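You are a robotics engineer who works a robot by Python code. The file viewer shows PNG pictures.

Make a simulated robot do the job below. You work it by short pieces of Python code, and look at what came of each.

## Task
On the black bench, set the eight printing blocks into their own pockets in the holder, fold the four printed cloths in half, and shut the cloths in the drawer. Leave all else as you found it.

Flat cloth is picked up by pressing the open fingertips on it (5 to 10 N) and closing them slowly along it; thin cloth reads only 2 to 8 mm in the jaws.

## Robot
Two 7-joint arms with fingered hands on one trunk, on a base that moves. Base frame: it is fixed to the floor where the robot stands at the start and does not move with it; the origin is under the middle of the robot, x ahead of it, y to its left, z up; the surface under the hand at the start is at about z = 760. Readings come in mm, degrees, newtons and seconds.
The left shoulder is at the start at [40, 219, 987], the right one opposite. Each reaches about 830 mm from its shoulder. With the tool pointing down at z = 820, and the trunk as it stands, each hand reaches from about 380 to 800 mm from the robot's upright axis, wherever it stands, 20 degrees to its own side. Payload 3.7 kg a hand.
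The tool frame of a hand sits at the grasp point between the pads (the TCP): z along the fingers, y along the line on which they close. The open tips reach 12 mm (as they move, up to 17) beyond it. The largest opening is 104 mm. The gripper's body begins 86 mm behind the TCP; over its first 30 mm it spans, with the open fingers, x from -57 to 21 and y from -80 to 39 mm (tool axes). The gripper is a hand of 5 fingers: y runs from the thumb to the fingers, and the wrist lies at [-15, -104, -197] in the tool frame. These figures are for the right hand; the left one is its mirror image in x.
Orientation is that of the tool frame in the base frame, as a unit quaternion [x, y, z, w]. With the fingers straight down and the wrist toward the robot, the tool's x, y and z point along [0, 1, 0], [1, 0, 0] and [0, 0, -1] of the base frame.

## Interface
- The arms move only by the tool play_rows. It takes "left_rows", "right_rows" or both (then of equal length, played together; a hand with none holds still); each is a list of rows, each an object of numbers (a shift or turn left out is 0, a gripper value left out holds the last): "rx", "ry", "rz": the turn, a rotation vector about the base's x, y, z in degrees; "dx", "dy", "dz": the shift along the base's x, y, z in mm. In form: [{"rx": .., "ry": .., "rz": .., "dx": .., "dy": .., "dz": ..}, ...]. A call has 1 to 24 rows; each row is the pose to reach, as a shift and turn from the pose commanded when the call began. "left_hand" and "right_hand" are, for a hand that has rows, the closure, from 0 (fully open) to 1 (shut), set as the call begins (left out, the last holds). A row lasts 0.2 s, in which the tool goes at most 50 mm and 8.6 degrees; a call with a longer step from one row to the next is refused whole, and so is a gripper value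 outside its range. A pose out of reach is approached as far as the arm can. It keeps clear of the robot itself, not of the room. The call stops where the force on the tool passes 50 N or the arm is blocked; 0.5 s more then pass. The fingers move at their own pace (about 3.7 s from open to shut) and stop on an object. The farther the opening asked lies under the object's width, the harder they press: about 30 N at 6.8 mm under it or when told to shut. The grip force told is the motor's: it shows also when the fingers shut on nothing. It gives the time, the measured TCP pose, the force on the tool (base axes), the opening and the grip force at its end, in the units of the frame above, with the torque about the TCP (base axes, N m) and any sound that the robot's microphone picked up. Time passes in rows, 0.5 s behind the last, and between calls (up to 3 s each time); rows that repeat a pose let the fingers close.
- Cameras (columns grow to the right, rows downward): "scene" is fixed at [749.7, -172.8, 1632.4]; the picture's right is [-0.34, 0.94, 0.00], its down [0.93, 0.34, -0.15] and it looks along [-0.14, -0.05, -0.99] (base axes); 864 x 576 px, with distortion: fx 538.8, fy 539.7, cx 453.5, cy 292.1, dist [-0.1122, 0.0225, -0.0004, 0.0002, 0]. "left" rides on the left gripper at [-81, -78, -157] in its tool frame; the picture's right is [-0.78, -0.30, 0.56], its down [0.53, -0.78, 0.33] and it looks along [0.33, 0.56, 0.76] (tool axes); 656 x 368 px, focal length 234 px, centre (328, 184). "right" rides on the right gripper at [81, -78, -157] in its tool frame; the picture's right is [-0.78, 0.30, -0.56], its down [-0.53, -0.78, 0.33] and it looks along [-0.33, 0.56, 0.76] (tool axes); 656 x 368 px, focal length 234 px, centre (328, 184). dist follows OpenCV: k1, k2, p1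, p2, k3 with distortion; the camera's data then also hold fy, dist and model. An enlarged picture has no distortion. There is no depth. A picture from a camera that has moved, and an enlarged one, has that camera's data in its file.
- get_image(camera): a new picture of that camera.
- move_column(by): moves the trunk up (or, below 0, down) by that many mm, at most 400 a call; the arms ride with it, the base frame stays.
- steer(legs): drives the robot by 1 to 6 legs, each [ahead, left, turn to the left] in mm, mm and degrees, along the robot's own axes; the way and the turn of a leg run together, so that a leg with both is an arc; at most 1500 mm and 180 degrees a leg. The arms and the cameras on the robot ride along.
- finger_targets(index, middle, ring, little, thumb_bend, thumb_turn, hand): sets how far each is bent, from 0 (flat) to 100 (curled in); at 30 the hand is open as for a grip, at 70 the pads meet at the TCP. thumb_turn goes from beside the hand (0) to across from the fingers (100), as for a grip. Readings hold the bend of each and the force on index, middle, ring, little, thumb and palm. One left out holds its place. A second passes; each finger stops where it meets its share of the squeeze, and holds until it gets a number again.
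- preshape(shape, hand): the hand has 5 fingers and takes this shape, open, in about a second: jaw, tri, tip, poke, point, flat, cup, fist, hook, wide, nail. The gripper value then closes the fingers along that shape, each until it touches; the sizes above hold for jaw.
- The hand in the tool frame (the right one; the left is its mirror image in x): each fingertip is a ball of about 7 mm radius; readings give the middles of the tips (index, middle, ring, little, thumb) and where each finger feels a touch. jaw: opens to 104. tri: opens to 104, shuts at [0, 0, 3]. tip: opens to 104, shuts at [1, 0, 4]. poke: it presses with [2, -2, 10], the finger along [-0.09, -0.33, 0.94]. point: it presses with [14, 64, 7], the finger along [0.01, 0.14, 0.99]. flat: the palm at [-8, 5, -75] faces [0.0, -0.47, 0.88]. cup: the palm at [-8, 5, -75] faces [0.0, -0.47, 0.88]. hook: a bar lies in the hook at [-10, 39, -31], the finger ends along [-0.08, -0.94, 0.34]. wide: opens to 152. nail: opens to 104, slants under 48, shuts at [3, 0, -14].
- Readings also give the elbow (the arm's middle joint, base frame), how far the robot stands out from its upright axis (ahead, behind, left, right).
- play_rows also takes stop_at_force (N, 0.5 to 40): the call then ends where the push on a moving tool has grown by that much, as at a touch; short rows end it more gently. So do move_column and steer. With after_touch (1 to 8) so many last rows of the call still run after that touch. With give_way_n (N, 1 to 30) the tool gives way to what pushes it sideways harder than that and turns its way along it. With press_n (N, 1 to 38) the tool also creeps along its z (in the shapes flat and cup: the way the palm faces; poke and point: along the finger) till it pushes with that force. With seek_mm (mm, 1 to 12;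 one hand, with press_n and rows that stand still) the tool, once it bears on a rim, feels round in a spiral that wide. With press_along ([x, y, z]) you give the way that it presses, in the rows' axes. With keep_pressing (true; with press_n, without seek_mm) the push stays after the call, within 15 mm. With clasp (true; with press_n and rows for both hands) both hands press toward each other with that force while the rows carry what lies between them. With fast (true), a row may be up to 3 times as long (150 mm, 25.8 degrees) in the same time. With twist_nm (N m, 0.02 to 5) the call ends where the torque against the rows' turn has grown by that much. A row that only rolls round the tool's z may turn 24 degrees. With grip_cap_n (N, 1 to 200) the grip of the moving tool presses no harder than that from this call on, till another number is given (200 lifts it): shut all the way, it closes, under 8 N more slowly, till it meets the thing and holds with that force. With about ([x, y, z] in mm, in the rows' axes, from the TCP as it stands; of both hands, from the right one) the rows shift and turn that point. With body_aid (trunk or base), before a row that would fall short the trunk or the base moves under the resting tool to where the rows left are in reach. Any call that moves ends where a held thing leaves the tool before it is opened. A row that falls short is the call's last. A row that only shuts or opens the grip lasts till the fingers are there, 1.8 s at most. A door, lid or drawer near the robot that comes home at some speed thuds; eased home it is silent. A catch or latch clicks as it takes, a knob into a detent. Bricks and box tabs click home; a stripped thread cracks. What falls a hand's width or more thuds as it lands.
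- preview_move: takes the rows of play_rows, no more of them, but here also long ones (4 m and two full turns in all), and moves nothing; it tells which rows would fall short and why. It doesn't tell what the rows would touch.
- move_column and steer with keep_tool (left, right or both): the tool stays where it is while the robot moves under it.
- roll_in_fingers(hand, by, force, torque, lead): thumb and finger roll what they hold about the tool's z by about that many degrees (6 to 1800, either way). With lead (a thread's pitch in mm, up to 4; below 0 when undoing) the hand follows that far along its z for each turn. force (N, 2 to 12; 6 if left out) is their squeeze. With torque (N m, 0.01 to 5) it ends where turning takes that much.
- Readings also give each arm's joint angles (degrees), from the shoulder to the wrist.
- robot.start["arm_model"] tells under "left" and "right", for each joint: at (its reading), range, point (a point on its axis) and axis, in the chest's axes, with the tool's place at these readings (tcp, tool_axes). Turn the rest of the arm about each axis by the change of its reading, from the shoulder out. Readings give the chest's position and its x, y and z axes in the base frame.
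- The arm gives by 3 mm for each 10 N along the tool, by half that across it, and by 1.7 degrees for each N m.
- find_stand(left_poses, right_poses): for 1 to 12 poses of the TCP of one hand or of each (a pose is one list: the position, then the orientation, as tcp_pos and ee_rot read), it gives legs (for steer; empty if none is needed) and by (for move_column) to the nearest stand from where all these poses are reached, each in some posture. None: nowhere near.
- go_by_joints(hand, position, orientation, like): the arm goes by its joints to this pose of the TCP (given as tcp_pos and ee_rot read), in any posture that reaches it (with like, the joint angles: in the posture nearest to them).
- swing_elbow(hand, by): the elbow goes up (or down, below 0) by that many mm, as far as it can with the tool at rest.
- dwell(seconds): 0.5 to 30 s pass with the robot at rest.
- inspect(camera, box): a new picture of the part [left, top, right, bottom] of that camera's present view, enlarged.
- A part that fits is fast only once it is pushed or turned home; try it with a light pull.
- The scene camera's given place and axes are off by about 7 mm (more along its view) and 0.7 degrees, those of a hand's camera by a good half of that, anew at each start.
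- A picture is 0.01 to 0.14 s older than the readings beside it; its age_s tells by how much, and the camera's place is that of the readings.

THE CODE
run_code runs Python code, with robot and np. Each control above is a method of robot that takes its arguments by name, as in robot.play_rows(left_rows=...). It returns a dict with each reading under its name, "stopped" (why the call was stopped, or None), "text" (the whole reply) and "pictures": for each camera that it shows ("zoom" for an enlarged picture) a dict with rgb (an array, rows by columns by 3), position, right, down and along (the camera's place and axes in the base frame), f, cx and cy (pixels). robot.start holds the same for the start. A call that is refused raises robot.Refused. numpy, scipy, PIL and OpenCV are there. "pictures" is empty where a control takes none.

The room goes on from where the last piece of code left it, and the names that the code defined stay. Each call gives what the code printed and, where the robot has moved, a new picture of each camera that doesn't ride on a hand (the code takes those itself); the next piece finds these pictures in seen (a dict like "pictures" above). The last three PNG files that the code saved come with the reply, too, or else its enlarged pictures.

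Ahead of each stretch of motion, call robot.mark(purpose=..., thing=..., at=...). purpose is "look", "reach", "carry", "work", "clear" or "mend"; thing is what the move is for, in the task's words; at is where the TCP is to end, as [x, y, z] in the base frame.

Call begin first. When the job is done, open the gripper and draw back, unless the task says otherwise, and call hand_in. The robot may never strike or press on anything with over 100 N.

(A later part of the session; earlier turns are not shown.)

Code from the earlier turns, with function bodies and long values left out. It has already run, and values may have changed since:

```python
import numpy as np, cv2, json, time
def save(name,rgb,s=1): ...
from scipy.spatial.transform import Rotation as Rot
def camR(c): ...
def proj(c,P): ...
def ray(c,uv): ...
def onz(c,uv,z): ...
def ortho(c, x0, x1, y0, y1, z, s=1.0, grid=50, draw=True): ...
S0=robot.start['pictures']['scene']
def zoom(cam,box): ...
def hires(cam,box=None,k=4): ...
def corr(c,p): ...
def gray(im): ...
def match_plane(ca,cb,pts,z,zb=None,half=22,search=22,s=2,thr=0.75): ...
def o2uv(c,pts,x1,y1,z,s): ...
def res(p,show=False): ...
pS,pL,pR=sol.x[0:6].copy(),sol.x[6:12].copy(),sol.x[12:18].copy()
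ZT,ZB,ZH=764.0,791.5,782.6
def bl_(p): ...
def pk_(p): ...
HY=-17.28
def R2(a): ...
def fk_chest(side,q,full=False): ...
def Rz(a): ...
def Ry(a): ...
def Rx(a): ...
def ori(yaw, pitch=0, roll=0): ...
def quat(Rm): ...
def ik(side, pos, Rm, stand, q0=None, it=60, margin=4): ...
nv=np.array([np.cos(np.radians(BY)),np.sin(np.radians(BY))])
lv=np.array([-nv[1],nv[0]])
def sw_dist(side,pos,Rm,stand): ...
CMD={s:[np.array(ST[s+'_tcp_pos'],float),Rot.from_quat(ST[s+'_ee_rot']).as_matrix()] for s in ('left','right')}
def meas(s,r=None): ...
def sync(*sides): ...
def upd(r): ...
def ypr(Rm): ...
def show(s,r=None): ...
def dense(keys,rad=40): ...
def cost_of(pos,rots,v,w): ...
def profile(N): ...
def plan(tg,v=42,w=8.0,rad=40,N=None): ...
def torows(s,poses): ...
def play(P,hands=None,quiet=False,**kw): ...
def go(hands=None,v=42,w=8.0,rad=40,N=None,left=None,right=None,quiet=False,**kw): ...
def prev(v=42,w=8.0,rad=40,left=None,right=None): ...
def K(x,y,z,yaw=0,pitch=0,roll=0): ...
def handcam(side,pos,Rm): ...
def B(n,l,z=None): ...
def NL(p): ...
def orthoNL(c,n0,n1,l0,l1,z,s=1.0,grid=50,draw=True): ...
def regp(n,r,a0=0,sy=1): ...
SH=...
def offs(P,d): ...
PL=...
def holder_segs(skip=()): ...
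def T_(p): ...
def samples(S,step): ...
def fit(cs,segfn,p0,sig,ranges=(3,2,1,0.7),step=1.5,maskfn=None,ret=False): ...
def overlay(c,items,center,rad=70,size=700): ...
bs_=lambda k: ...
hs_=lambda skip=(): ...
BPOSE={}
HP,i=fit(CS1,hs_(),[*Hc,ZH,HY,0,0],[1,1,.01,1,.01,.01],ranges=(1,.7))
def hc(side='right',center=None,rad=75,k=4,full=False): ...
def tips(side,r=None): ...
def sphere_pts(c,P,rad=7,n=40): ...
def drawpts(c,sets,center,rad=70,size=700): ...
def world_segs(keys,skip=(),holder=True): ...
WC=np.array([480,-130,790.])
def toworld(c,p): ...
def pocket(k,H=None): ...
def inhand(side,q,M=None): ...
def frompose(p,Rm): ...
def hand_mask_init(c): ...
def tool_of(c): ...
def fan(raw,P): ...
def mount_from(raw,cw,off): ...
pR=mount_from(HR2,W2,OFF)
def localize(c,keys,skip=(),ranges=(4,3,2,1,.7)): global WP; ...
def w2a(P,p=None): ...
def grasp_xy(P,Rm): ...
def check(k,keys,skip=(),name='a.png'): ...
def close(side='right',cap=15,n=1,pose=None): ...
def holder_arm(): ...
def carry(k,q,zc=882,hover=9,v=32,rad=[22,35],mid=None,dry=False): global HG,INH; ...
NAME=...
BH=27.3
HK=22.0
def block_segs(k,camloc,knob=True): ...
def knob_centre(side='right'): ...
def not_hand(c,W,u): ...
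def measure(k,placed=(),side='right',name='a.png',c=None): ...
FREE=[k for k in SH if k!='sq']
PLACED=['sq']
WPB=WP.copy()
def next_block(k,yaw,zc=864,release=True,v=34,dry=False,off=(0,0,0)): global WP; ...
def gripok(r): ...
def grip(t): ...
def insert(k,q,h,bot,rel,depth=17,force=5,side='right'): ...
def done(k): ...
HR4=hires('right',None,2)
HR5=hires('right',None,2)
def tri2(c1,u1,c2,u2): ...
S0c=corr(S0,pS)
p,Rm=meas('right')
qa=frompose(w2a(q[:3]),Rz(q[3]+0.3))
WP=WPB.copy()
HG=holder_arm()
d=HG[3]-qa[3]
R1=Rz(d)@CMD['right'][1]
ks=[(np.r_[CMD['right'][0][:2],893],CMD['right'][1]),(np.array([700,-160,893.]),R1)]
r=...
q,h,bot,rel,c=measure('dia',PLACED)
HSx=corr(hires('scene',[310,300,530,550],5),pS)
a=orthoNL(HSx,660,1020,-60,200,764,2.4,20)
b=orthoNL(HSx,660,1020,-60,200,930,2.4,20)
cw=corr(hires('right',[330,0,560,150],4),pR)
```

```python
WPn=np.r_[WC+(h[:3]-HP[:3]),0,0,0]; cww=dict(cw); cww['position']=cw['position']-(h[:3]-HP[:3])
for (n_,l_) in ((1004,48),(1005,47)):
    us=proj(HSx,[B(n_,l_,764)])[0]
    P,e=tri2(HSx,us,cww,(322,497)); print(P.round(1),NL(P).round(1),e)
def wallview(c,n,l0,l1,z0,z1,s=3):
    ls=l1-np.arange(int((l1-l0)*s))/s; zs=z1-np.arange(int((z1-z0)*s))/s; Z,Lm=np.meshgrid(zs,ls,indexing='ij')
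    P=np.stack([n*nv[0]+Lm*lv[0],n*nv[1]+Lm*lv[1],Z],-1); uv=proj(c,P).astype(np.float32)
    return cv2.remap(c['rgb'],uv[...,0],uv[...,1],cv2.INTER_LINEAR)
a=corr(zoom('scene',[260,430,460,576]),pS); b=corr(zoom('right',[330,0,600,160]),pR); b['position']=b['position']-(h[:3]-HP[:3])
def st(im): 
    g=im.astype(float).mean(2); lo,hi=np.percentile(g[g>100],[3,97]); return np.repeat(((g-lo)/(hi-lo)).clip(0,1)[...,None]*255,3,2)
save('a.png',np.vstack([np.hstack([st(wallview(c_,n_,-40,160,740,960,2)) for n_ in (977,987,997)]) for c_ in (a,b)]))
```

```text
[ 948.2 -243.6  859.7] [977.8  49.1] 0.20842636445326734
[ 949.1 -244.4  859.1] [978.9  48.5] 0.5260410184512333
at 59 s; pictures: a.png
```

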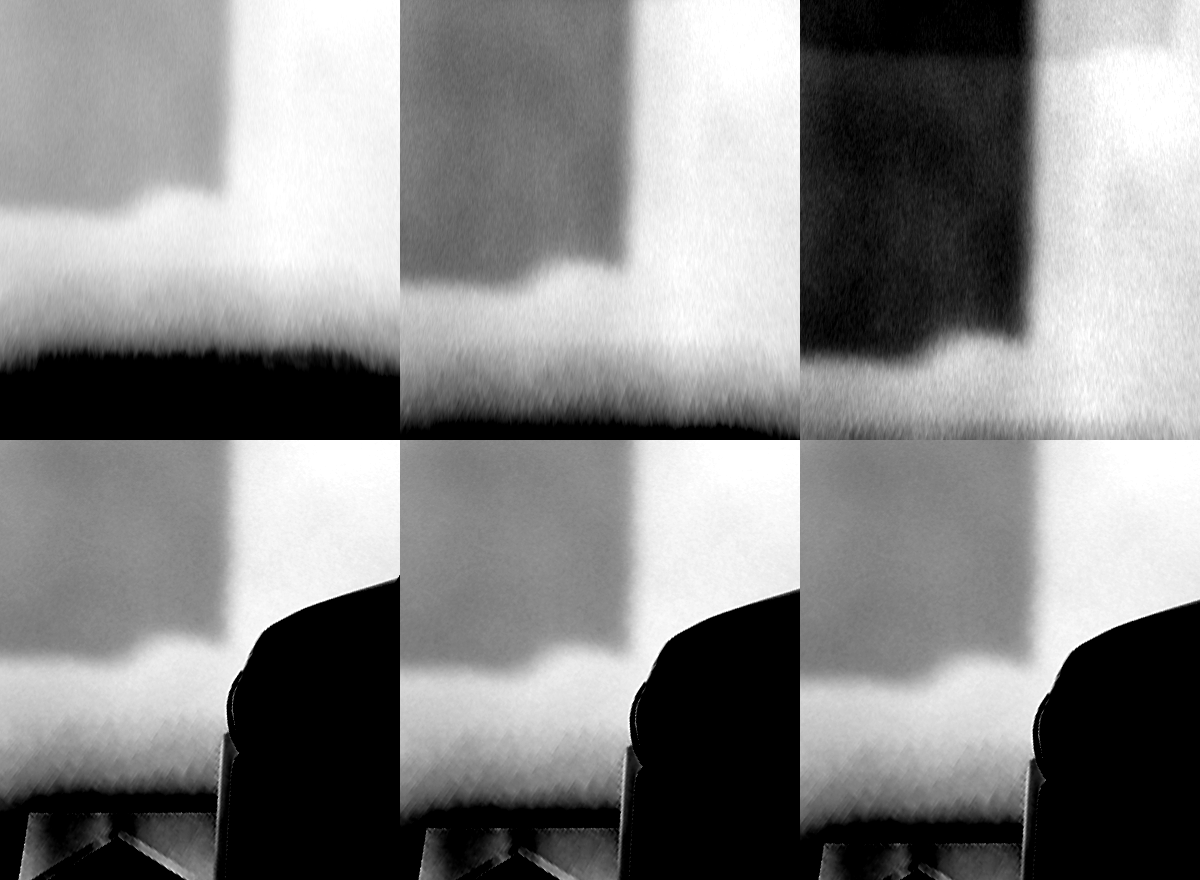

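```python
def Rl(a): return Rot.from_rotvec(np.radians(-a)*np.r_[lv,0]).as_matrix()   # lean the top toward the robot
INH=inhand('right',q); HG=h.copy()
p,Rm=meas('right'); A=Rl(4.5)@T_(h)@T_(q).T; b=q[:3]+T_(q)@np.array([0,0,-BH])
e=pocket('dia',h)+[0,0,10]-np.r_[nv*2.0,0]+A@(p-b); R1=A@Rm
print(e,ypr(R1),NL(e))
ks=[(np.r_[e[:2]-nv*25,885],R1),(e,R1)]
rr=prev(right=ks,rad=40,v=30)
if 'every row is in reach' in rr['text']:
    r=go(right=ks,rad=40,v=30)
    q,h,bot,rel,c=measure('dia',PLACED)
    HSx=corr(hires('scene',[360,420,470,560],5),pS); save('b.png',orthoNL(HSx,880,1000,20,160,880,5,10))
```

```text
[ 909.18156969 -176.45058027  841.79332767] [ 4.45447029  3.8810135  -0.63727149] [920.55840506 101.5783284 ]
10 rows: every row is in reach
right fingertips at the last pose, as now bent (base frame): [[922.0, -166.0, 839.0], [923.0, -184.0, 839.0], [903.0, -201.0, 907.0], [901.0, -213.0, 912.0], [892.0, -177.0, 838.0]]
right t 62.2 p [ 909.4 -175.6  841.6] ypr [ 4.3  3.7 -0.6] F [0.0, 0.0, -0.4] T [0.01, 0.01, 0.0] w 14.1 gf 12.6 ff [6.3, 9.1, 0.0, 0.0, 12.1, 0.0] q [84, 42, -65, 52, 56, -67, 25] el [531, -315, 968]  
block [ 909.5 -175.9  816.3  -19.3   -0.8   -2.7] (228, 190) head vs prior [ 0.1  0.   0.4 -1.8 -0.8  1.7]
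holder [ 783.1 -179.6  779.6  -17.2   -0.2    0. ] (465, 451)
bottom-pocket (holder axes) [-4.8 -2.3  9.5] yaw,tilt [-2.1 -0.6 -2.7]
at 62 s; pictures: scene, a.png, b.png
```

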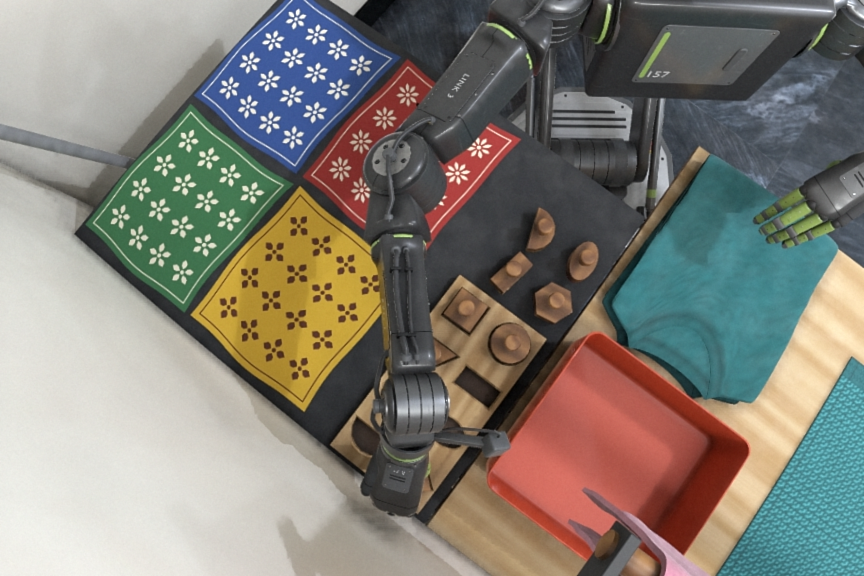

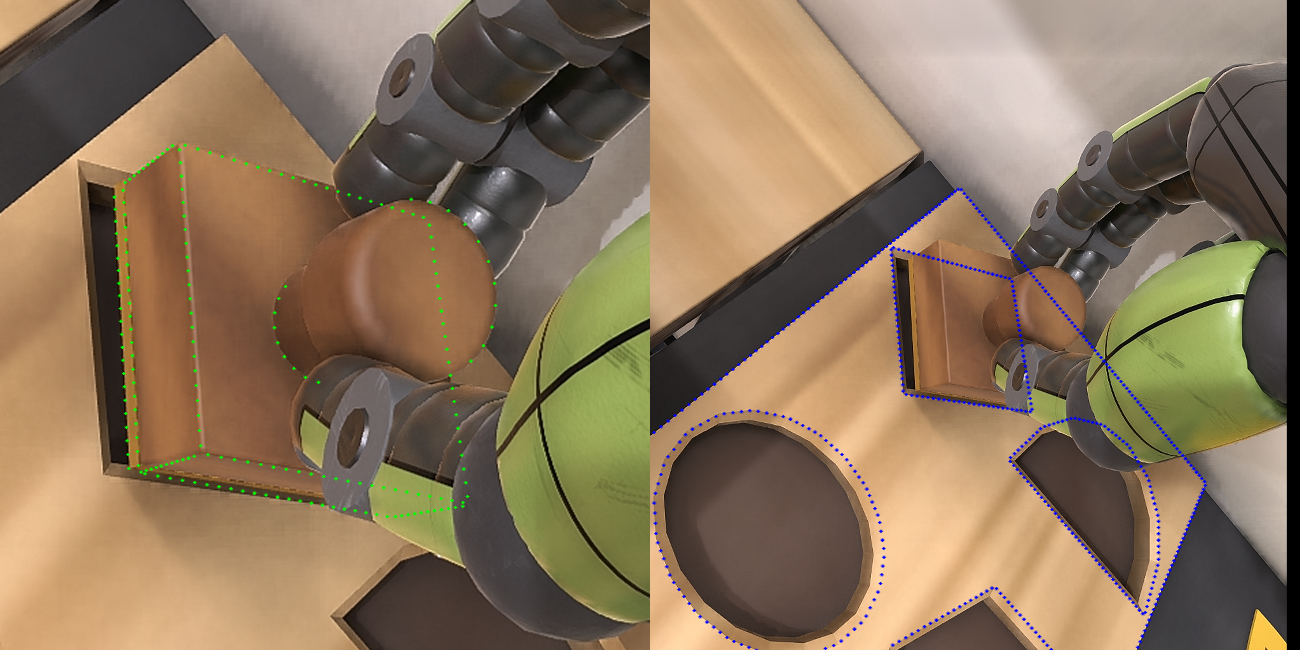

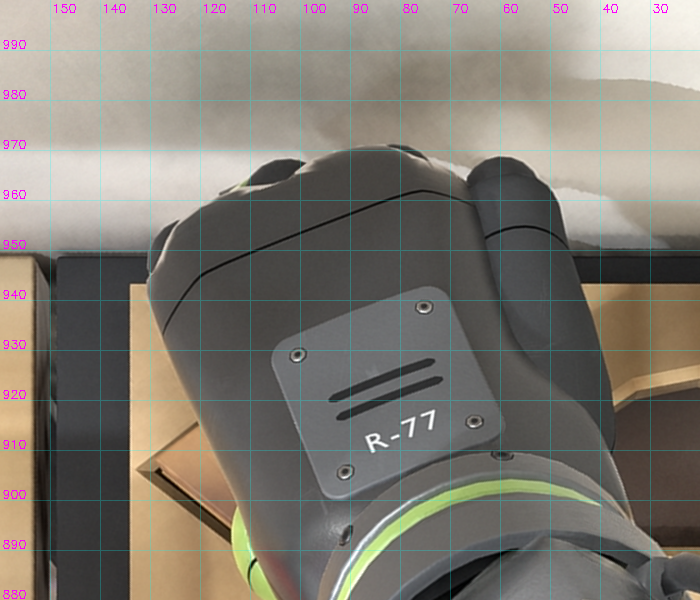

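```python
p,Rm=meas('right'); qi=frompose(p+Rm@INH[0],Rm@INH[1]); oz=np.array([0,0,HK])
qh0=qi.copy(); qh0[:3]=qi[:3]+T_(qi)@oz
qh,j=fit(c,lambda cl:block_segs('dia',cl+oz)-oz,qh0,[.5,.5,.8,2,1.5,1.5],ranges=(1,.7,.5),maskfn=not_hand); q2=qh.copy(); q2[:3]=qh[:3]-T_(qh)@oz
def relp(k,q,h):
    Rh=T_(h); return Rh.T@(q[:3]+T_(q)@np.array([0,0,-BH])-h[:3])-np.array([*PL[k],0]), Rot.from_matrix(Rh.T@T_(q)).as_euler('ZXY',degrees=True)
print(np.round(relp('dia',qi,h),1),np.round(relp('dia',q2,h),1),j)
save('a.png',np.hstack([overlay(c,[(bs_('dia'),x,(0,255,0))],x[:3]+[0,0,-3],42,700) for x in (qi,q2)]))
```

```text
[[-2.9 -1.6  9.2]
 [-0.2  0.1 -4.4]] [[-4.  -1.6  9.4]
 [-1.2  0.1 -3.4]] (210, 192)
at 62 s; pictures: a.png
```

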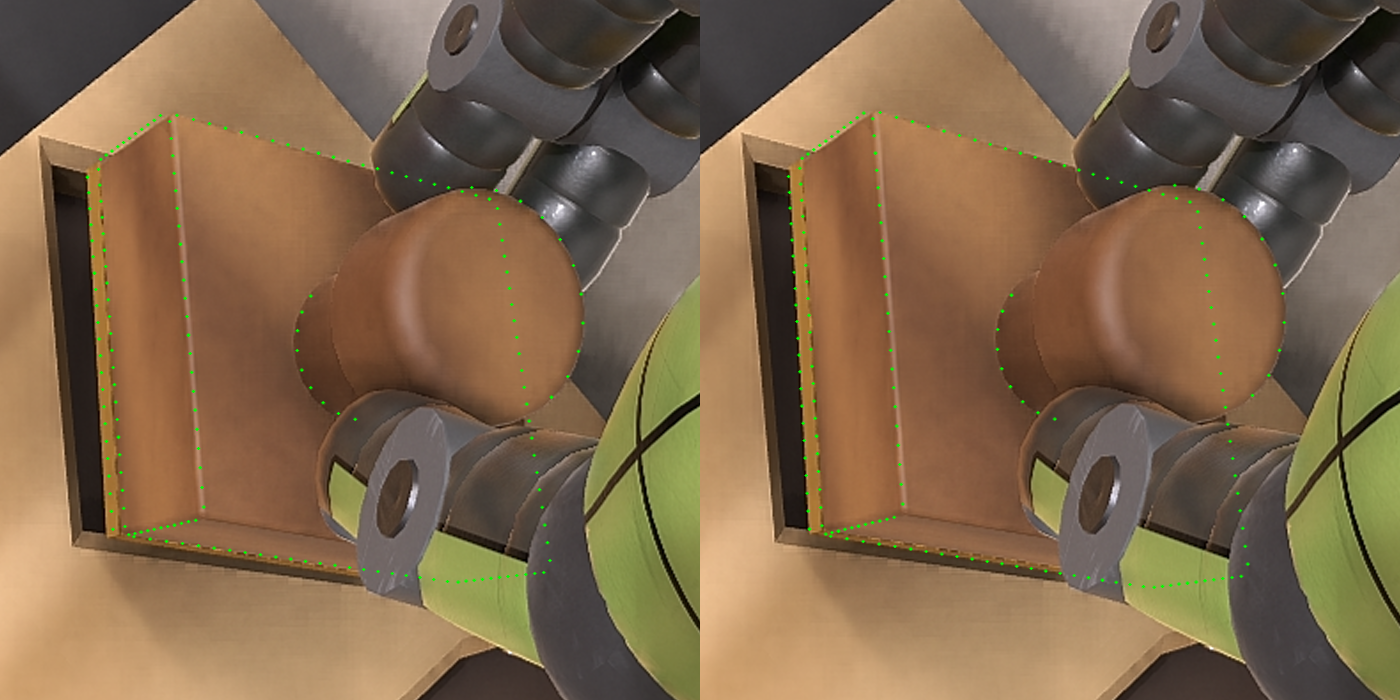

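```python
def insert(k,q,h,depth=17,force=5,side='right',lean=0):
    p,Rm=meas(side); pc,Rc_=CMD[side]; bot,rel=relp(k,q,h)
    A=Rl(lean)@T_(h)@T_(q).T; rv=Rot.from_matrix(A).as_rotvec(); rv[:2]*=0.7; A=Rot.from_rotvec(rv).as_matrix()
    b=q[:3]+T_(q)@np.array([0,0,-BH]); pk=pocket(k,h)+np.r_[nv*lean*0.07,0]
    tgt=pk+A@(p-b)+(pc-p)*np.array([1,1,0]); R1=A@Rc_; top=tgt[2]
    zs=[top+min(6,bot[2]-1),top+3.5,top-0.5,top-5,top-9.5,top-13.5,top-depth]
    r=play({side:[(np.r_[tgt[:2],z],R1) for z in zs]},stop_at_force=force)
    s=top-meas(side)[0][2]; print('sunk',round(s,1),'xy off',(meas(side)[0]-tgt)[:2].round(1))
    return s
s=insert('dia',q2,h,lean=4)
c=hc('right',pocket('dia',h),70,4); save('a.png',overlay(c,[],pocket('dia',h)+[0,0,10],60,600))
```

```text
right t 64.3 p [ 914.  -175.3  822.3] ypr [ 5.4  4.2 -0.8] F [-0.3, 0.2, 0.2] T [0.01, -0.03, 0.0] w 14.1 gf 15.6 ff [7.1, 9.6, 0.0, 0.1, 14.7, 0.0] q [82, 41, -65, 51, 56, -64, 24] el [531, -313, 958] STOP stopped in row 7 (right hand): the force on the tool changed by as much as was asked; the commanded pose now lies on the row's line, as far along as the tool got
sunk 9.9 xy off [0.6 0.7]
at 64 s; pictures: scene, a.png
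```

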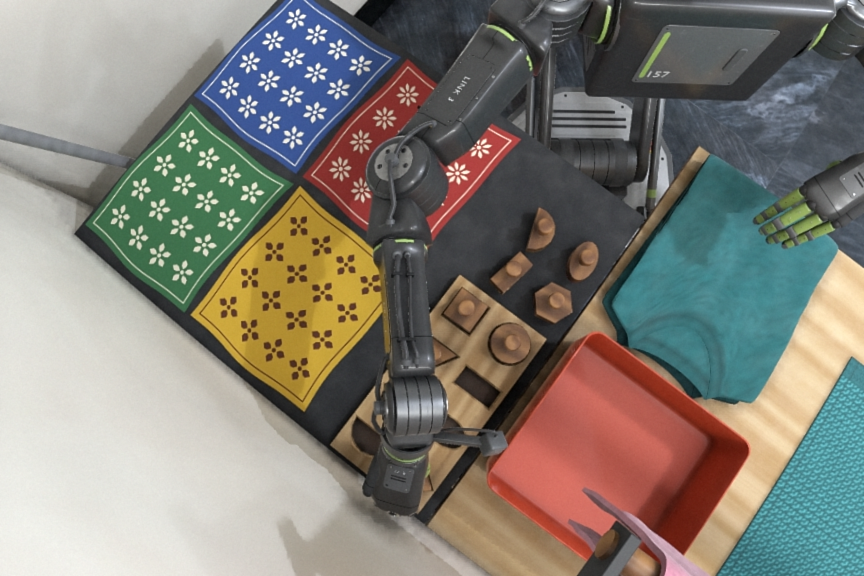

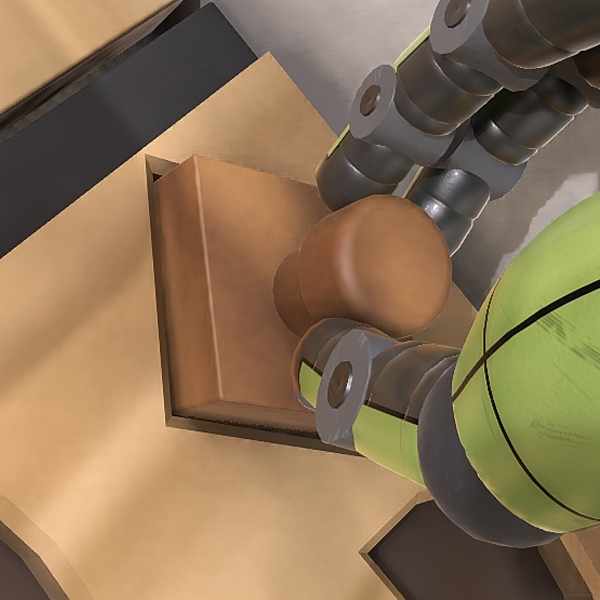

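```python
p,R0_=CMD['right']
for gy in (60,70,80):
    py=gy+(HY-BPOSE['semi'][3]); e=np.array([886,-257,825.]); R1=Rl(3.5)@ori(py)
    print(gy,py,sw_dist('right',e,R1,(117.5,-22.7,20.2,984)))
    prev(right=[(np.r_[p[:2]-nv*30,875],R0_),K(485,-112,868,gy),K(485,-112,811,gy),K(485,-112,891,gy),(np.r_[e[:2],891],R1),(e,R1)],rad=5)
```

```text
60 -50.17371894701908 568.1144264128649
32 rows: right hand would fall short: row 10, 11 (row 10: joint 4 at its end (1 is at the shoulder); short by 26.0 mm and 0.0 degrees; another posture of the arm reaches the last pose; with body_aid the robot looks for a place from which the rows are in reach)
right fingertips at the last pose, as now bent (base frame): [[901.0, -261.0, 821.0], [888.0, -272.0, 820.0], [860.0, -269.0, 888.0], [849.0, -275.0, 892.0], [874.0, -243.0, 820.0]]
70 -40.17371894701908 556.4161746339549
32 rows: every row is in reach
right fingertips at the last pose, as now bent (base frame): [[901.0, -259.0, 821.0], [891.0, -272.0, 820.0], [863.0, -272.0, 888.0], [853.0, -280.0, 893.0], [872.0, -246.0, 820.0]]
80 -30.173718947019083 547.804224836048
32 rows: every row is in reach
right fingertips at the last pose, as now bent (base frame): [[901.0, -256.0, 821.0], [893.0, -271.0, 821.0], [866.0, -275.0, 888.0], [858.0, -285.0, 893.0], [870.0, -248.0, 820.0]]
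at 64 s; pictures: scene
```

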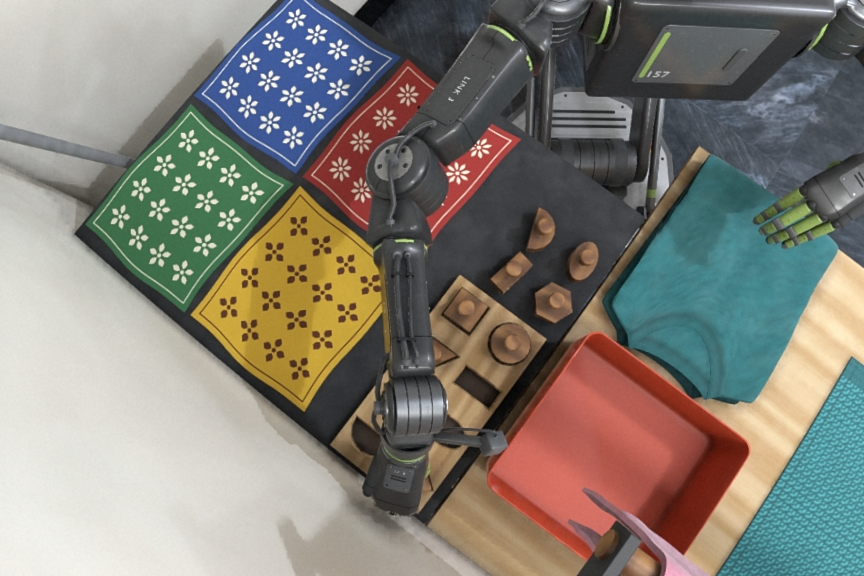

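```python
def release_wall():
    p,R0_=CMD['right']
    robot.mark(purpose='clear',thing=NAME[PLACED[-1]],at=np.r_[p[:2]-nv*14,p[2]+45].round(1).tolist())
    rows=[(p,R0_)]*3+[(p+[0,0,4],R0_),(p+[0,0,14],R0_),(p+[0,0,27]-np.r_[nv*2,0],R0_),(p+[0,0,39]-np.r_[nv*8,0],R0_),(p+[0,0,45]-np.r_[nv*16,0],R0_)]
    return play({'right':rows},hands={'right':0.69})
def reach_block(k,yaw,zc=868,v=36,off=(0,0,0)):
    global WP
    WP=WPB.copy()
    P=w2a(BPOSE[k][:3])+np.array(off); Rg=ori(yaw); g=grasp_xy(P,Rg); zg=P[2]+HK+4.0
    ks=[(np.r_[g,zc],Rg),(np.r_[g,zg],Rg)]
    rr=prev(right=ks,rad=28,v=v)
    if 'every row is in reach' not in rr['text']: return None
    robot.mark(purpose='reach',thing=NAME[k],at=[round(g[0],1),round(g[1],1),round(zg,1)])
    return go(right=ks,rad=28,v=v,hands={'right':0.55})
WPB=np.r_[WC+[3.3,0,-5.3],0,0,0]
done('dia'); r=release_wall()
r=reach_block('semi',76)
if r: q,P,t=check('semi',FREE,PLACED)
```

```text
right t 67.0 p [ 898.6 -170.6  866. ] ypr [ 5.3  4.3 -1. ] F [0.0, -0.3, -0.6] T [0.04, -0.04, 0.02] w 32.7 gf 0.2 ff [0.0, 0.1, 0.0, 0.0, 0.0, 0.0] q [86, 43, -64, 57, 56, -70, 26] el [529, -321, 973]  
15 rows: every row is in reach
right fingertips at the last pose, as now bent (base frame): [[482.0, -86.0, 807.0], [498.0, -90.0, 807.0], [507.0, -124.0, 867.0], [518.0, -128.0, 873.0], [479.0, -136.0, 808.0]]
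right t 71.0 p [ 484.9 -111.7  811.9] ypr [76.2  0.2 -0.1] F [-0.4, -0.2, 0.0] T [0.03, -0.03, -0.02] w 44.8 gf 0.0 ff [0.0, 0.0, 0.0, 0.1, 0.1, 0.0] q [64, 84, -56, 140, 95, -60, -1] el [382, -493, 972]  
world->arm [ 2.9 -0.7 -6.3] [0.42 0.31 0.3 ] (334, 273)
semi [ 0.2  0.6  0.  -0.3] (143, 124) knob head in tool [-0.2 -0.4  4.7] [[8.1, 30.4, 3.8], [-7.6, 31.1, 4.7], [-25.4, -6.9, -56.5], [-35.9, -7.5, -62.3], [-0.5, -30.9, 3.7]]
at 71 s; pictures: scene, a.png
```

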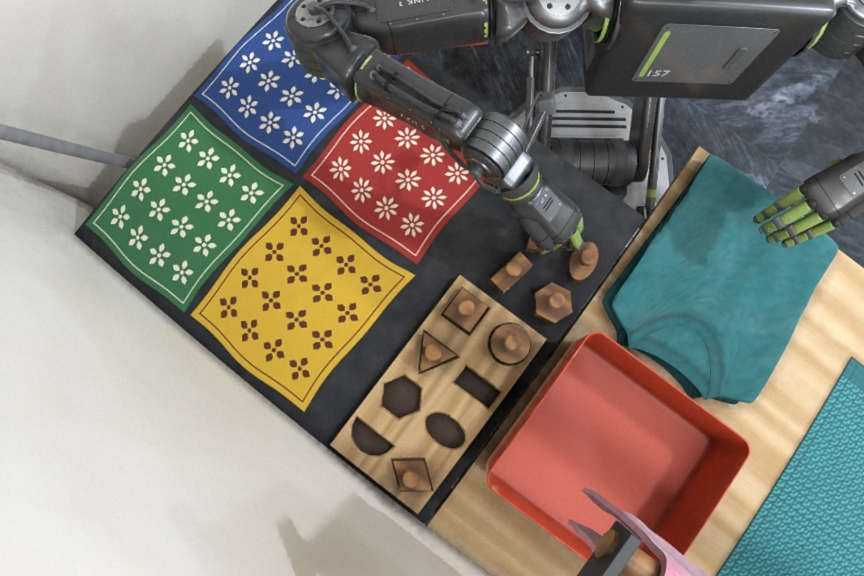

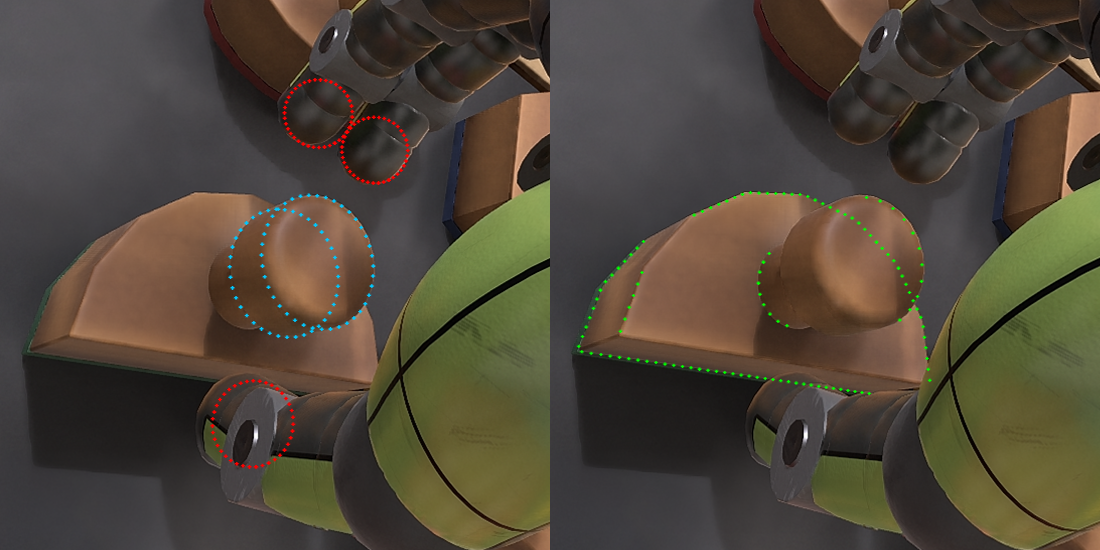

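```python
HGL=np.array([782.8,-180.0,779.5,-17.2,0,0])
def carry(k,q,zc=891,hover=10,v=34,rad=[22,35],lean=0,back=0,sym=0):
    global INH,HG
    p,Rm=meas('right'); kc=knob_centre(); qa=frompose(w2a(q[:3]),T_(WP)@T_(q)); qa[4:]=0; qa[:2]=(qa[:2]+(p+Rm@kc)[:2])/2
    INH=inhand('right',qa); HG=HGL.copy()
    pk=pocket(k,HG); d=HG[3]-qa[3]+sym; R1=Rl(lean)@Rz(d)@CMD['right'][1]
    e=pk+[0,0,hover]-np.r_[nv*back,0]-R1@(INH[0]+INH[1]@np.array([0,0,-BH]))
    u=(e-p)[:2]/np.linalg.norm((e-p)[:2])
    ks=[(np.r_[CMD['right'][0][:2],zc],CMD['right'][1]),(np.r_[e[:2]-u*(8+back*8),zc],R1),(e,R1)]
    print('turn',round(d,1),'end',e.round(1),ypr(R1).round(1))
    rr=prev(right=ks,rad=rad,v=v)
    if 'every row is in reach' not in rr['text']: return None
    robot.mark(purpose='carry',thing=NAME[k],at=(e-[0,0,hover+13]).round(1).tolist())
    return go(right=ks,rad=rad,v=v)
def measure(k,placed=(),side='right',name='a.png',c=None):
    p,Rm=meas(side); t,Rb=INH; kc=knob_centre(side); kc[2]=(t+Rb@np.array([0,0,HK]))[2]
    q0=frompose(p+Rm@kc,Rm@Rb); oz=np.array([0,0,HK])
    if c is None: c=corr(hires(side,[120,40,420,368],4),pR)
    best=None; sf=lambda cl:block_segs(k,cl+oz)-oz
    for rgs in ((3,2,1.4,1,.7),(1.5,1,.7,.5),(2,1,.7,.5)):
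        qh,j=fit(c,sf,q0,[.6,.6,.8,3,2,2],ranges=rgs,maskfn=not_hand)
        if best is None or j[1]>best[1][1]: best=(qh,j)
    qh,j=best; q=qh.copy(); q[:3]=qh[:3]-T_(qh)@oz
    hull=cv2.convexHull(proj(c,np.vstack([np.c_[offs(SH[k],2),np.full(len(SH[k]),h)] for h in (0,-BH)])@T_(q).T+q[:3]).astype(np.float32))
    mk=lambda c_,W,u: np.array([cv2.pointPolygonTest(hull,(float(a),float(b)),False)<0 for a,b in u])&not_hand(c_,W,u)
    hsegs=hs_(placed)
    h,i=fit(c,hsegs,HG,[5,5,4,1,.5,.5],ranges=(5,4,3,2,1,.7),maskfn=mk); bot,rel=relp(k,q,h)
    print('block',q.round(1),j,'head vs prior',(qh-q0).round(1)); print('holder',h.round(1),i); print('bottom-pocket (holder axes)',bot.round(1),'yaw,tilt',rel.round(1))
    save(name,np.hstack([overlay(c,[(bs_(k),q,(0,255,0))],q[:3],50,650),overlay(c,[(hsegs,h,(0,0,255))],pocket(k,h)+[0,0,10],120,650)]))
    return q,h,bot,rel,c
if grip(t):
    r=carry('semi',q,lean=3.5,back=1.5)
    if r and not r['stopped']: q,h,bot,rel,c=measure('semi',PLACED)
```

```text
right t 72.9 p [ 484.8 -111.6  811.7] ypr [76.2  0.2 -0.1] F [-0.3, 0.0, 0.2] T [0.0, -0.02, -0.02] w 18.6 gf 14.8 ff [6.6, 7.1, 0.1, 0.0, 12.8, 0.0] q [64, 84, -56, 140, 95, -60, -1] el [383, -493, 972]  
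[[9.1, 15.3, 4.4], [-8.6, 16.7, 3.6], [-25.1, -6.6, -61.1], [-36.1, -7.1, -66.1], [-0.7, -16.8, 1.8]] [[6.2, 12.4, 3.5], [-7.3, 12.4, 3.8], None, None, [-0.1, -10.9, 3.0]] [64.0, 63.0, 99.0, 100.0, 63.0, 100.0]
knob centre [-0.5  1.8  3.4]
grip ok True
turn -110.2 end [ 885.6 -256.1  843.1] [-34.2   3.3   1. ]
20 rows: every row is in reach
right fingertips at the last pose, as now bent (base frame): [[903.0, -257.0, 839.0], [893.0, -273.0, 839.0], [862.0, -272.0, 902.0], [855.0, -281.0, 907.0], [872.0, -247.0, 839.0]]
right t 77.9 p [ 885.1 -256.7  842. ] ypr [-33.8   3.5   1. ] F [-0.2, 0.0, -0.5] T [0.0, -0.02, 0.0] w 16.3 gf 15.2 ff [7.1, 7.3, 0.1, 0.0, 13.2, 0.1] q [83, 46, -64, 60, 39, -85, 61] el [523, -336, 962]  
block [ 886.5 -259.7  816.6  -17.5   -0.2   -1.8] (163, 149) head vs prior [ 0.3 -0.5  1.  -0.5 -0.3  1.6]
holder [ 781.1 -179.7  781.5  -17.7   -0.1   -1.2] (304, 203)
bottom-pocket (holder axes) [-0.1 -1.6  5. ] yaw,tilt [ 0.2 -0.1 -0.6]
at 78 s; pictures: scene, a.png
```

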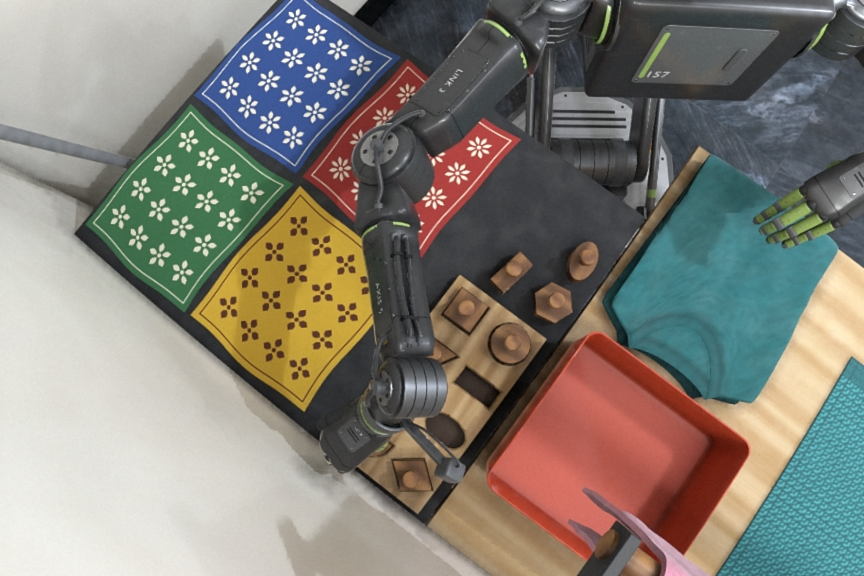

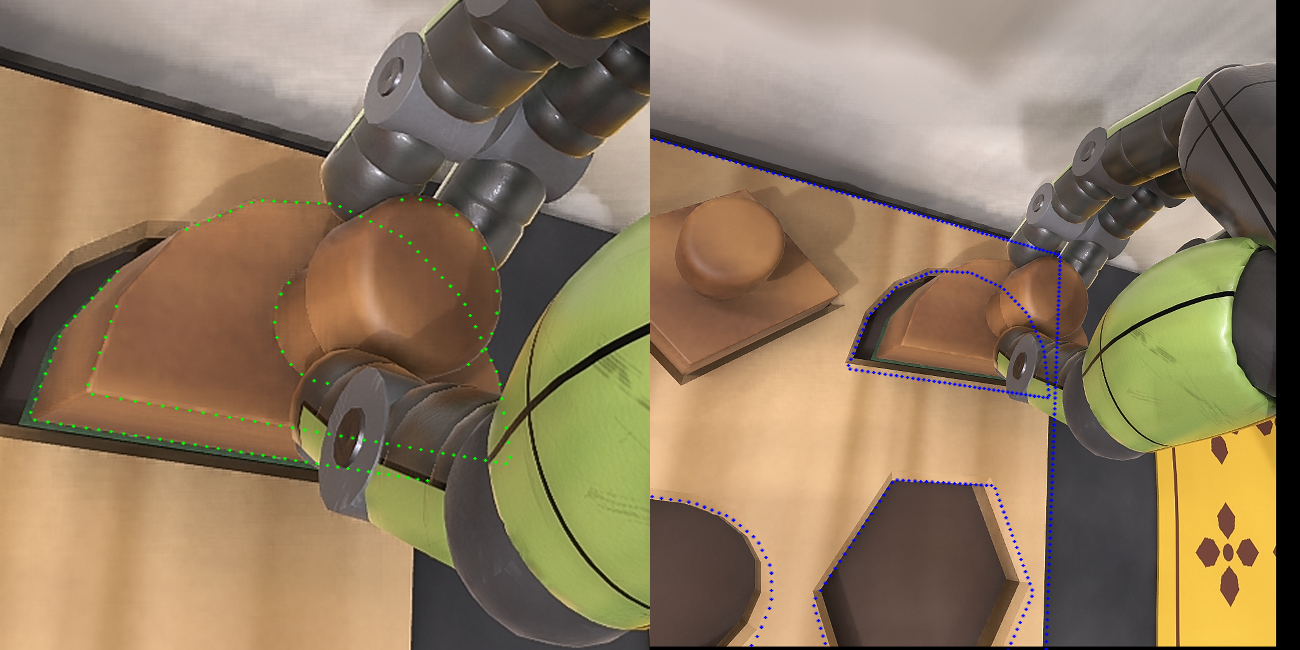

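```python
def fit_holder(c,k,q,placed):
    hull=cv2.convexHull(proj(c,np.vstack([np.c_[offs(SH[k],2),np.full(len(SH[k]),h)] for h in (0,-BH)])@T_(q).T+q[:3]).astype(np.float32))
    mk=lambda c_,W,u: np.array([cv2.pointPolygonTest(hull,(float(a),float(b)),False)<0 for a,b in u])&not_hand(c_,W,u)
    best=None
    for dx in (-1.5,0,1.5):
        for dy in (-1.5,0,1.5):
            h,i=fit(c,hs_(placed),HG+[dx,dy,0,0,0,0],[3,3,1.5,.5,.25,.25],ranges=(1.5,1,.7,.5),maskfn=mk,step=2.5)
            if best is None or i[1]>best[1][1]: best=(h,i)
    return best
h,i=fit_holder(c,'semi',q,[]); print(h.round(1),i,np.round(relp('semi',q,h),1))
save('a.png',overlay(c,[(hs_([]),h,(0,0,255))],pocket('semi',h)+[-25,20,0],100,1000))
```

```text
[ 783.3 -180.6  780.3  -17.3    0.    -0.1] (310, 297) [[-2.9 -2.1  8.8]
 [-0.2 -0.3 -1.7]]
at 78 s; pictures: a.png
```

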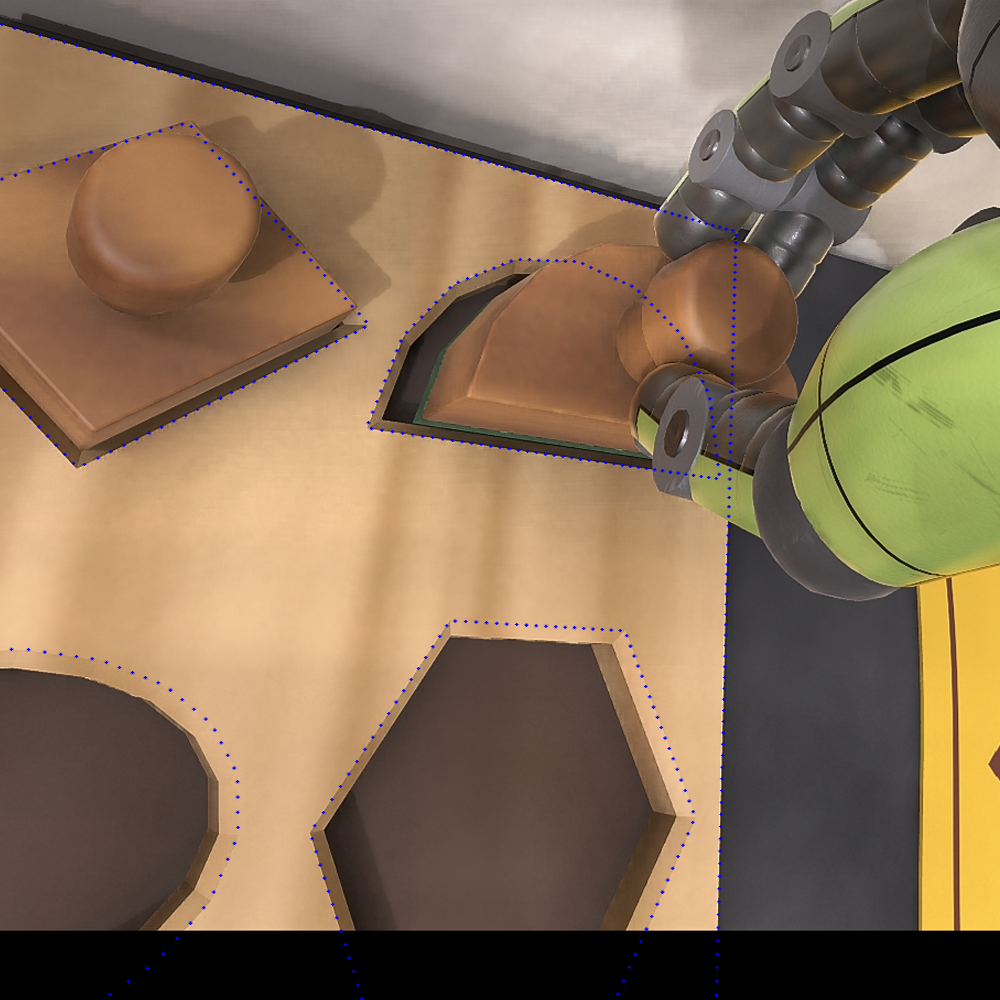

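```python
_measure=measure
def measure(k,placed=(),side='right',name='a.png',c=None):
    p,Rm=meas(side); t,Rb=INH; kc=knob_centre(side); kc[2]=(t+Rb@np.array([0,0,HK]))[2]
    q0=frompose(p+Rm@kc,Rm@Rb); oz=np.array([0,0,HK])
    if c is None: c=corr(hires(side,[120,40,420,368],4),pR)
    best=None; sf=lambda cl:block_segs(k,cl+oz)-oz
    for rgs in ((3,2,1.4,1,.7,.5),(1.5,1,.7,.5),(2,1,.7,.5)):
        qh,j=fit(c,sf,q0,[.6,.6,.8,3,2,2],ranges=rgs,maskfn=not_hand)
        if best is None or j[1]>best[1][1]: best=(qh,j)
    qh,j=best; q=qh.copy(); q[:3]=qh[:3]-T_(qh)@oz
    h,i=fit_holder(c,k,q,[]); bot,rel=relp(k,q,h)
    print('block',q.round(1),j,'head vs prior',(qh-q0).round(1)); print('holder',h.round(1),i); print('bottom-pocket (holder axes)',bot.round(1),'yaw,tilt',rel.round(1))
    save(name,np.hstack([overlay(c,[(bs_(k),q,(0,255,0))],q[:3],50,650),overlay(c,[(hs_([]),h,(0,0,255))],pocket(k,h)+[0,0,10],100,650)]))
    return q,h,bot,rel,c
s=insert('semi',q,h,lean=3)
if s>9.5:
    done('semi'); r=release_wall(); r=reach_block('oval',88,zc=872)
    if r: q,P,t=check('oval',FREE,PLACED)
```

```text
right t 80.1 p [ 887.9 -255.2  820.2] ypr [-34.    4.4   1.4] F [0.5, -1.2, 0.4] T [0.02, -0.09, 0.02] w 16.3 gf 15.3 ff [9.0, 9.7, 0.0, 0.0, 14.0, 0.0] q [81, 46, -66, 60, 39, -82, 64] el [521, -339, 954] STOP stopped in row 7 (right hand): the force on the tool changed by as much as was asked; the commanded pose now lies on the row's line, as far along as the tool got
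sunk 13.0 xy off [-0.4 -0.3]
right t 82.7 p [ 872.5 -249.6  864.7] ypr [-34.    4.4   1.4] F [-0.3, -0.1, -0.2] T [0.01, -0.05, 0.01] w 32.1 gf 0.1 ff [0.1, 0.0, 0.0, 0.0, 0.0, 0.1] q [84, 47, -64, 65, 39, -89, 63] el [520, -344, 969]  
19 rows: every row is in reach
right fingertips at the last pose, as now bent (base frame): [[503.0, -9.0, 807.0], [519.0, -9.0, 807.0], [534.0, -40.0, 867.0], [546.0, -42.0, 873.0], [509.0, -57.0, 808.0]]
right t 87.6 p [509.8 -33.1 811.6] ypr [88.1 -0.1  0.1] F [-0.1, 0.3, -0.1] T [-0.02, 0.01, -0.01] w 44.8 gf 0.0 ff [0.1, 0.0, 0.0, 0.1, 0.0, 0.0] q [67, 62, -58, 128, 92, -69, -5] el [470, -416, 932]  
world->arm [ 1.8 -0.1 -3.2] [0.19 0.31 0.97] (168, 143)
oval [-0.6 -0.5 -0.   0.4] (167, 123) knob head in tool [ 2.2 -1.1  1.3] [[7.6, 30.3, 4.1], [-8.5, 30.2, 3.5], [-24.9, -6.9, -55.6], [-36.7, -7.9, -61.6], [-0.6, -30.9, 3.7]]
at 88 s; pictures: scene, a.png
```

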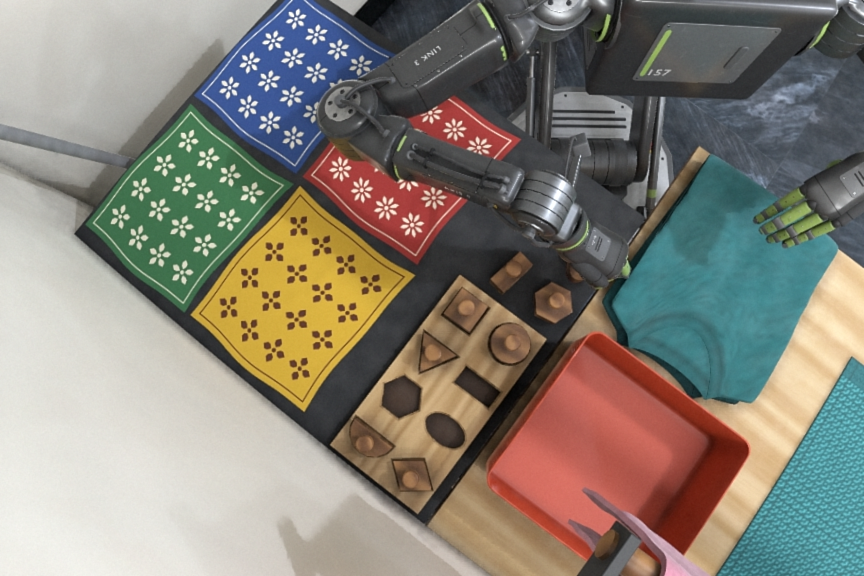

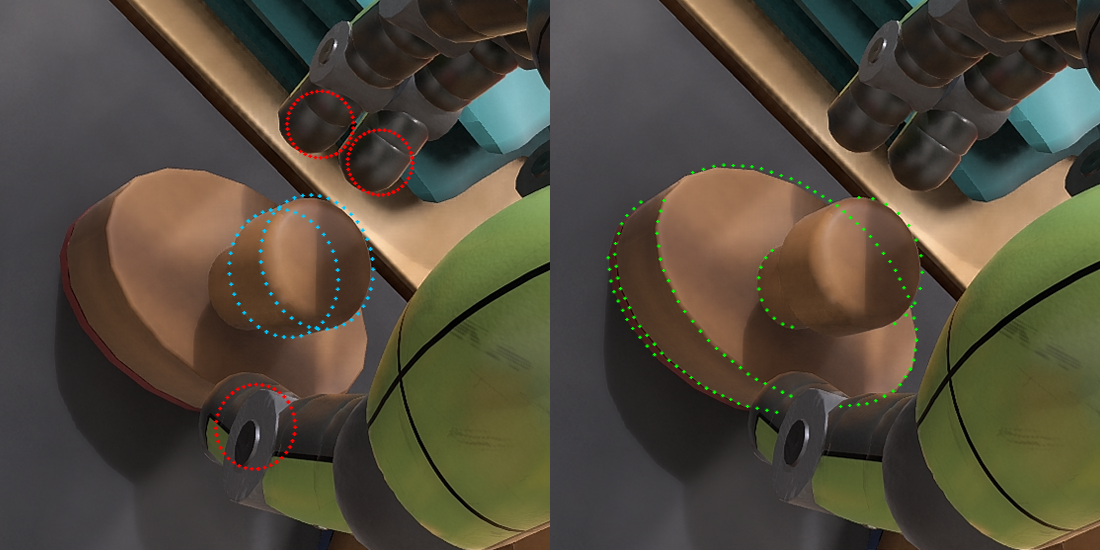

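```python
def check(k,keys=None,skip=(),name='a.png'):
    global WP
    c=corr(hires('right',[180,100,420,368],4),pR); WP=WPB.copy(); p0=frompose(w2a(BPOSE[k][:3]),T_(BPOSE[k])); p0[2]=ZB-5.9
    best=None
    for rgs in ((3,2,1,.7),(2,1,.7),(1.2,.7,.7)):
        qa,j=fit(c,bs_(k),p0,[2,2,.8,2,.2,.2],ranges=rgs,maskfn=not_hand)
        if best is None or j[1]>best[1][1]: best=(qa,j)
    qa,j=best; P=qa[:3]; tp,Rm=meas('right'); t=Rm.T@(P+[0,0,22]-tp)
    q=qa.copy(); q[:3]=qa[:3]-(WP[:3]-WC)
    print(k,(qa-p0)[:4].round(1),j,'knob head in tool',t.round(1))
    TP=tips('right'); sets=[(c,sphere_pts(c,TP[i]),(255,0,0)) for i in (0,1,4)]+[(c,np.c_[regp(40,12.5)+P[:2],np.full(40,P[2]+h)],(0,200,255)) for h in (16,28)]
    save(name,np.hstack([drawpts(c,sets,P+[0,0,12],55,450),overlay(c,[(bs_(k),qa,(0,255,0))],P+[0,0,12],55,450)]))
    return q,P,t
q,P,t=check('oval',name='b.png')
if np.linalg.norm(t-[0,-.5,4])<3 and grip(t):
    r=carry('oval',q,zc=893)
    if r and not r['stopped']: q,h,bot,rel,c=measure('oval',PLACED)
```

```text
oval [-1.5  0.1  0.4  0.4] (169, 157) knob head in tool [ 1.4 -0.5  3.6]
right t 89.5 p [508.4 -32.8 811.9] ypr [88.1 -0.   0.1] F [-0.3, 0.5, 0.4] T [-0.01, -0.04, -0.01] w 14.4 gf 10.3 ff [5.4, 6.1, 0.0, 0.1, 9.9, 0.0] q [67, 62, -58, 129, 92, -69, -5] el [469, -416, 932]  
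[[8.6, 12.2, 3.3], [-9.4, 13.6, 4.5], [-25.3, -7.2, -61.5], [-35.9, -6.8, -65.9], [0.4, -19.5, 3.7]] [[5.8, 9.6, 4.6], [-6.0, 10.0, 4.2], None, None, [-0.4, -12.9, 3.0]] [65.0, 64.0, 99.0, 99.0, 62.0, 100.0]
knob centre [-0.5 -0.8  3.9]
grip ok True
turn -100.6 end [ 836.3 -151.3  842.7] [-12.6  -0.    0. ]
19 rows: every row is in reach
right fingertips at the last pose, as now bent (base frame): [[851.0, -145.0, 838.0], [848.0, -163.0, 838.0], [824.0, -174.0, 903.0], [822.0, -185.0, 908.0], [818.0, -147.0, 839.0]]
right t 94.5 p [ 836.5 -150.9  841.8] ypr [-12.3  -0.    0. ] F [-0.2, -0.1, -0.4] T [0.01, 0.0, 0.01] w 14.8 gf 15.3 ff [7.6, 7.6, 0.0, 0.0, 13.9, 0.0] q [84, 46, -68, 75, 50, -85, 56] el [522, -337, 966]  
block [ 836.  -151.4  816.1  -18.2    0.7    0.7] (169, 163) head vs prior [ 0.7  0.7  0.2 -1.2  0.9  0.8]
holder [ 783.  -180.2  779.5  -17.3   -0.     0. ] (431, 399)
bottom-pocket (holder axes) [-0.2  0.8  9.3] yaw,tilt [-0.9  0.7  0.7]
at 95 s; pictures: scene, b.png, a.png
```

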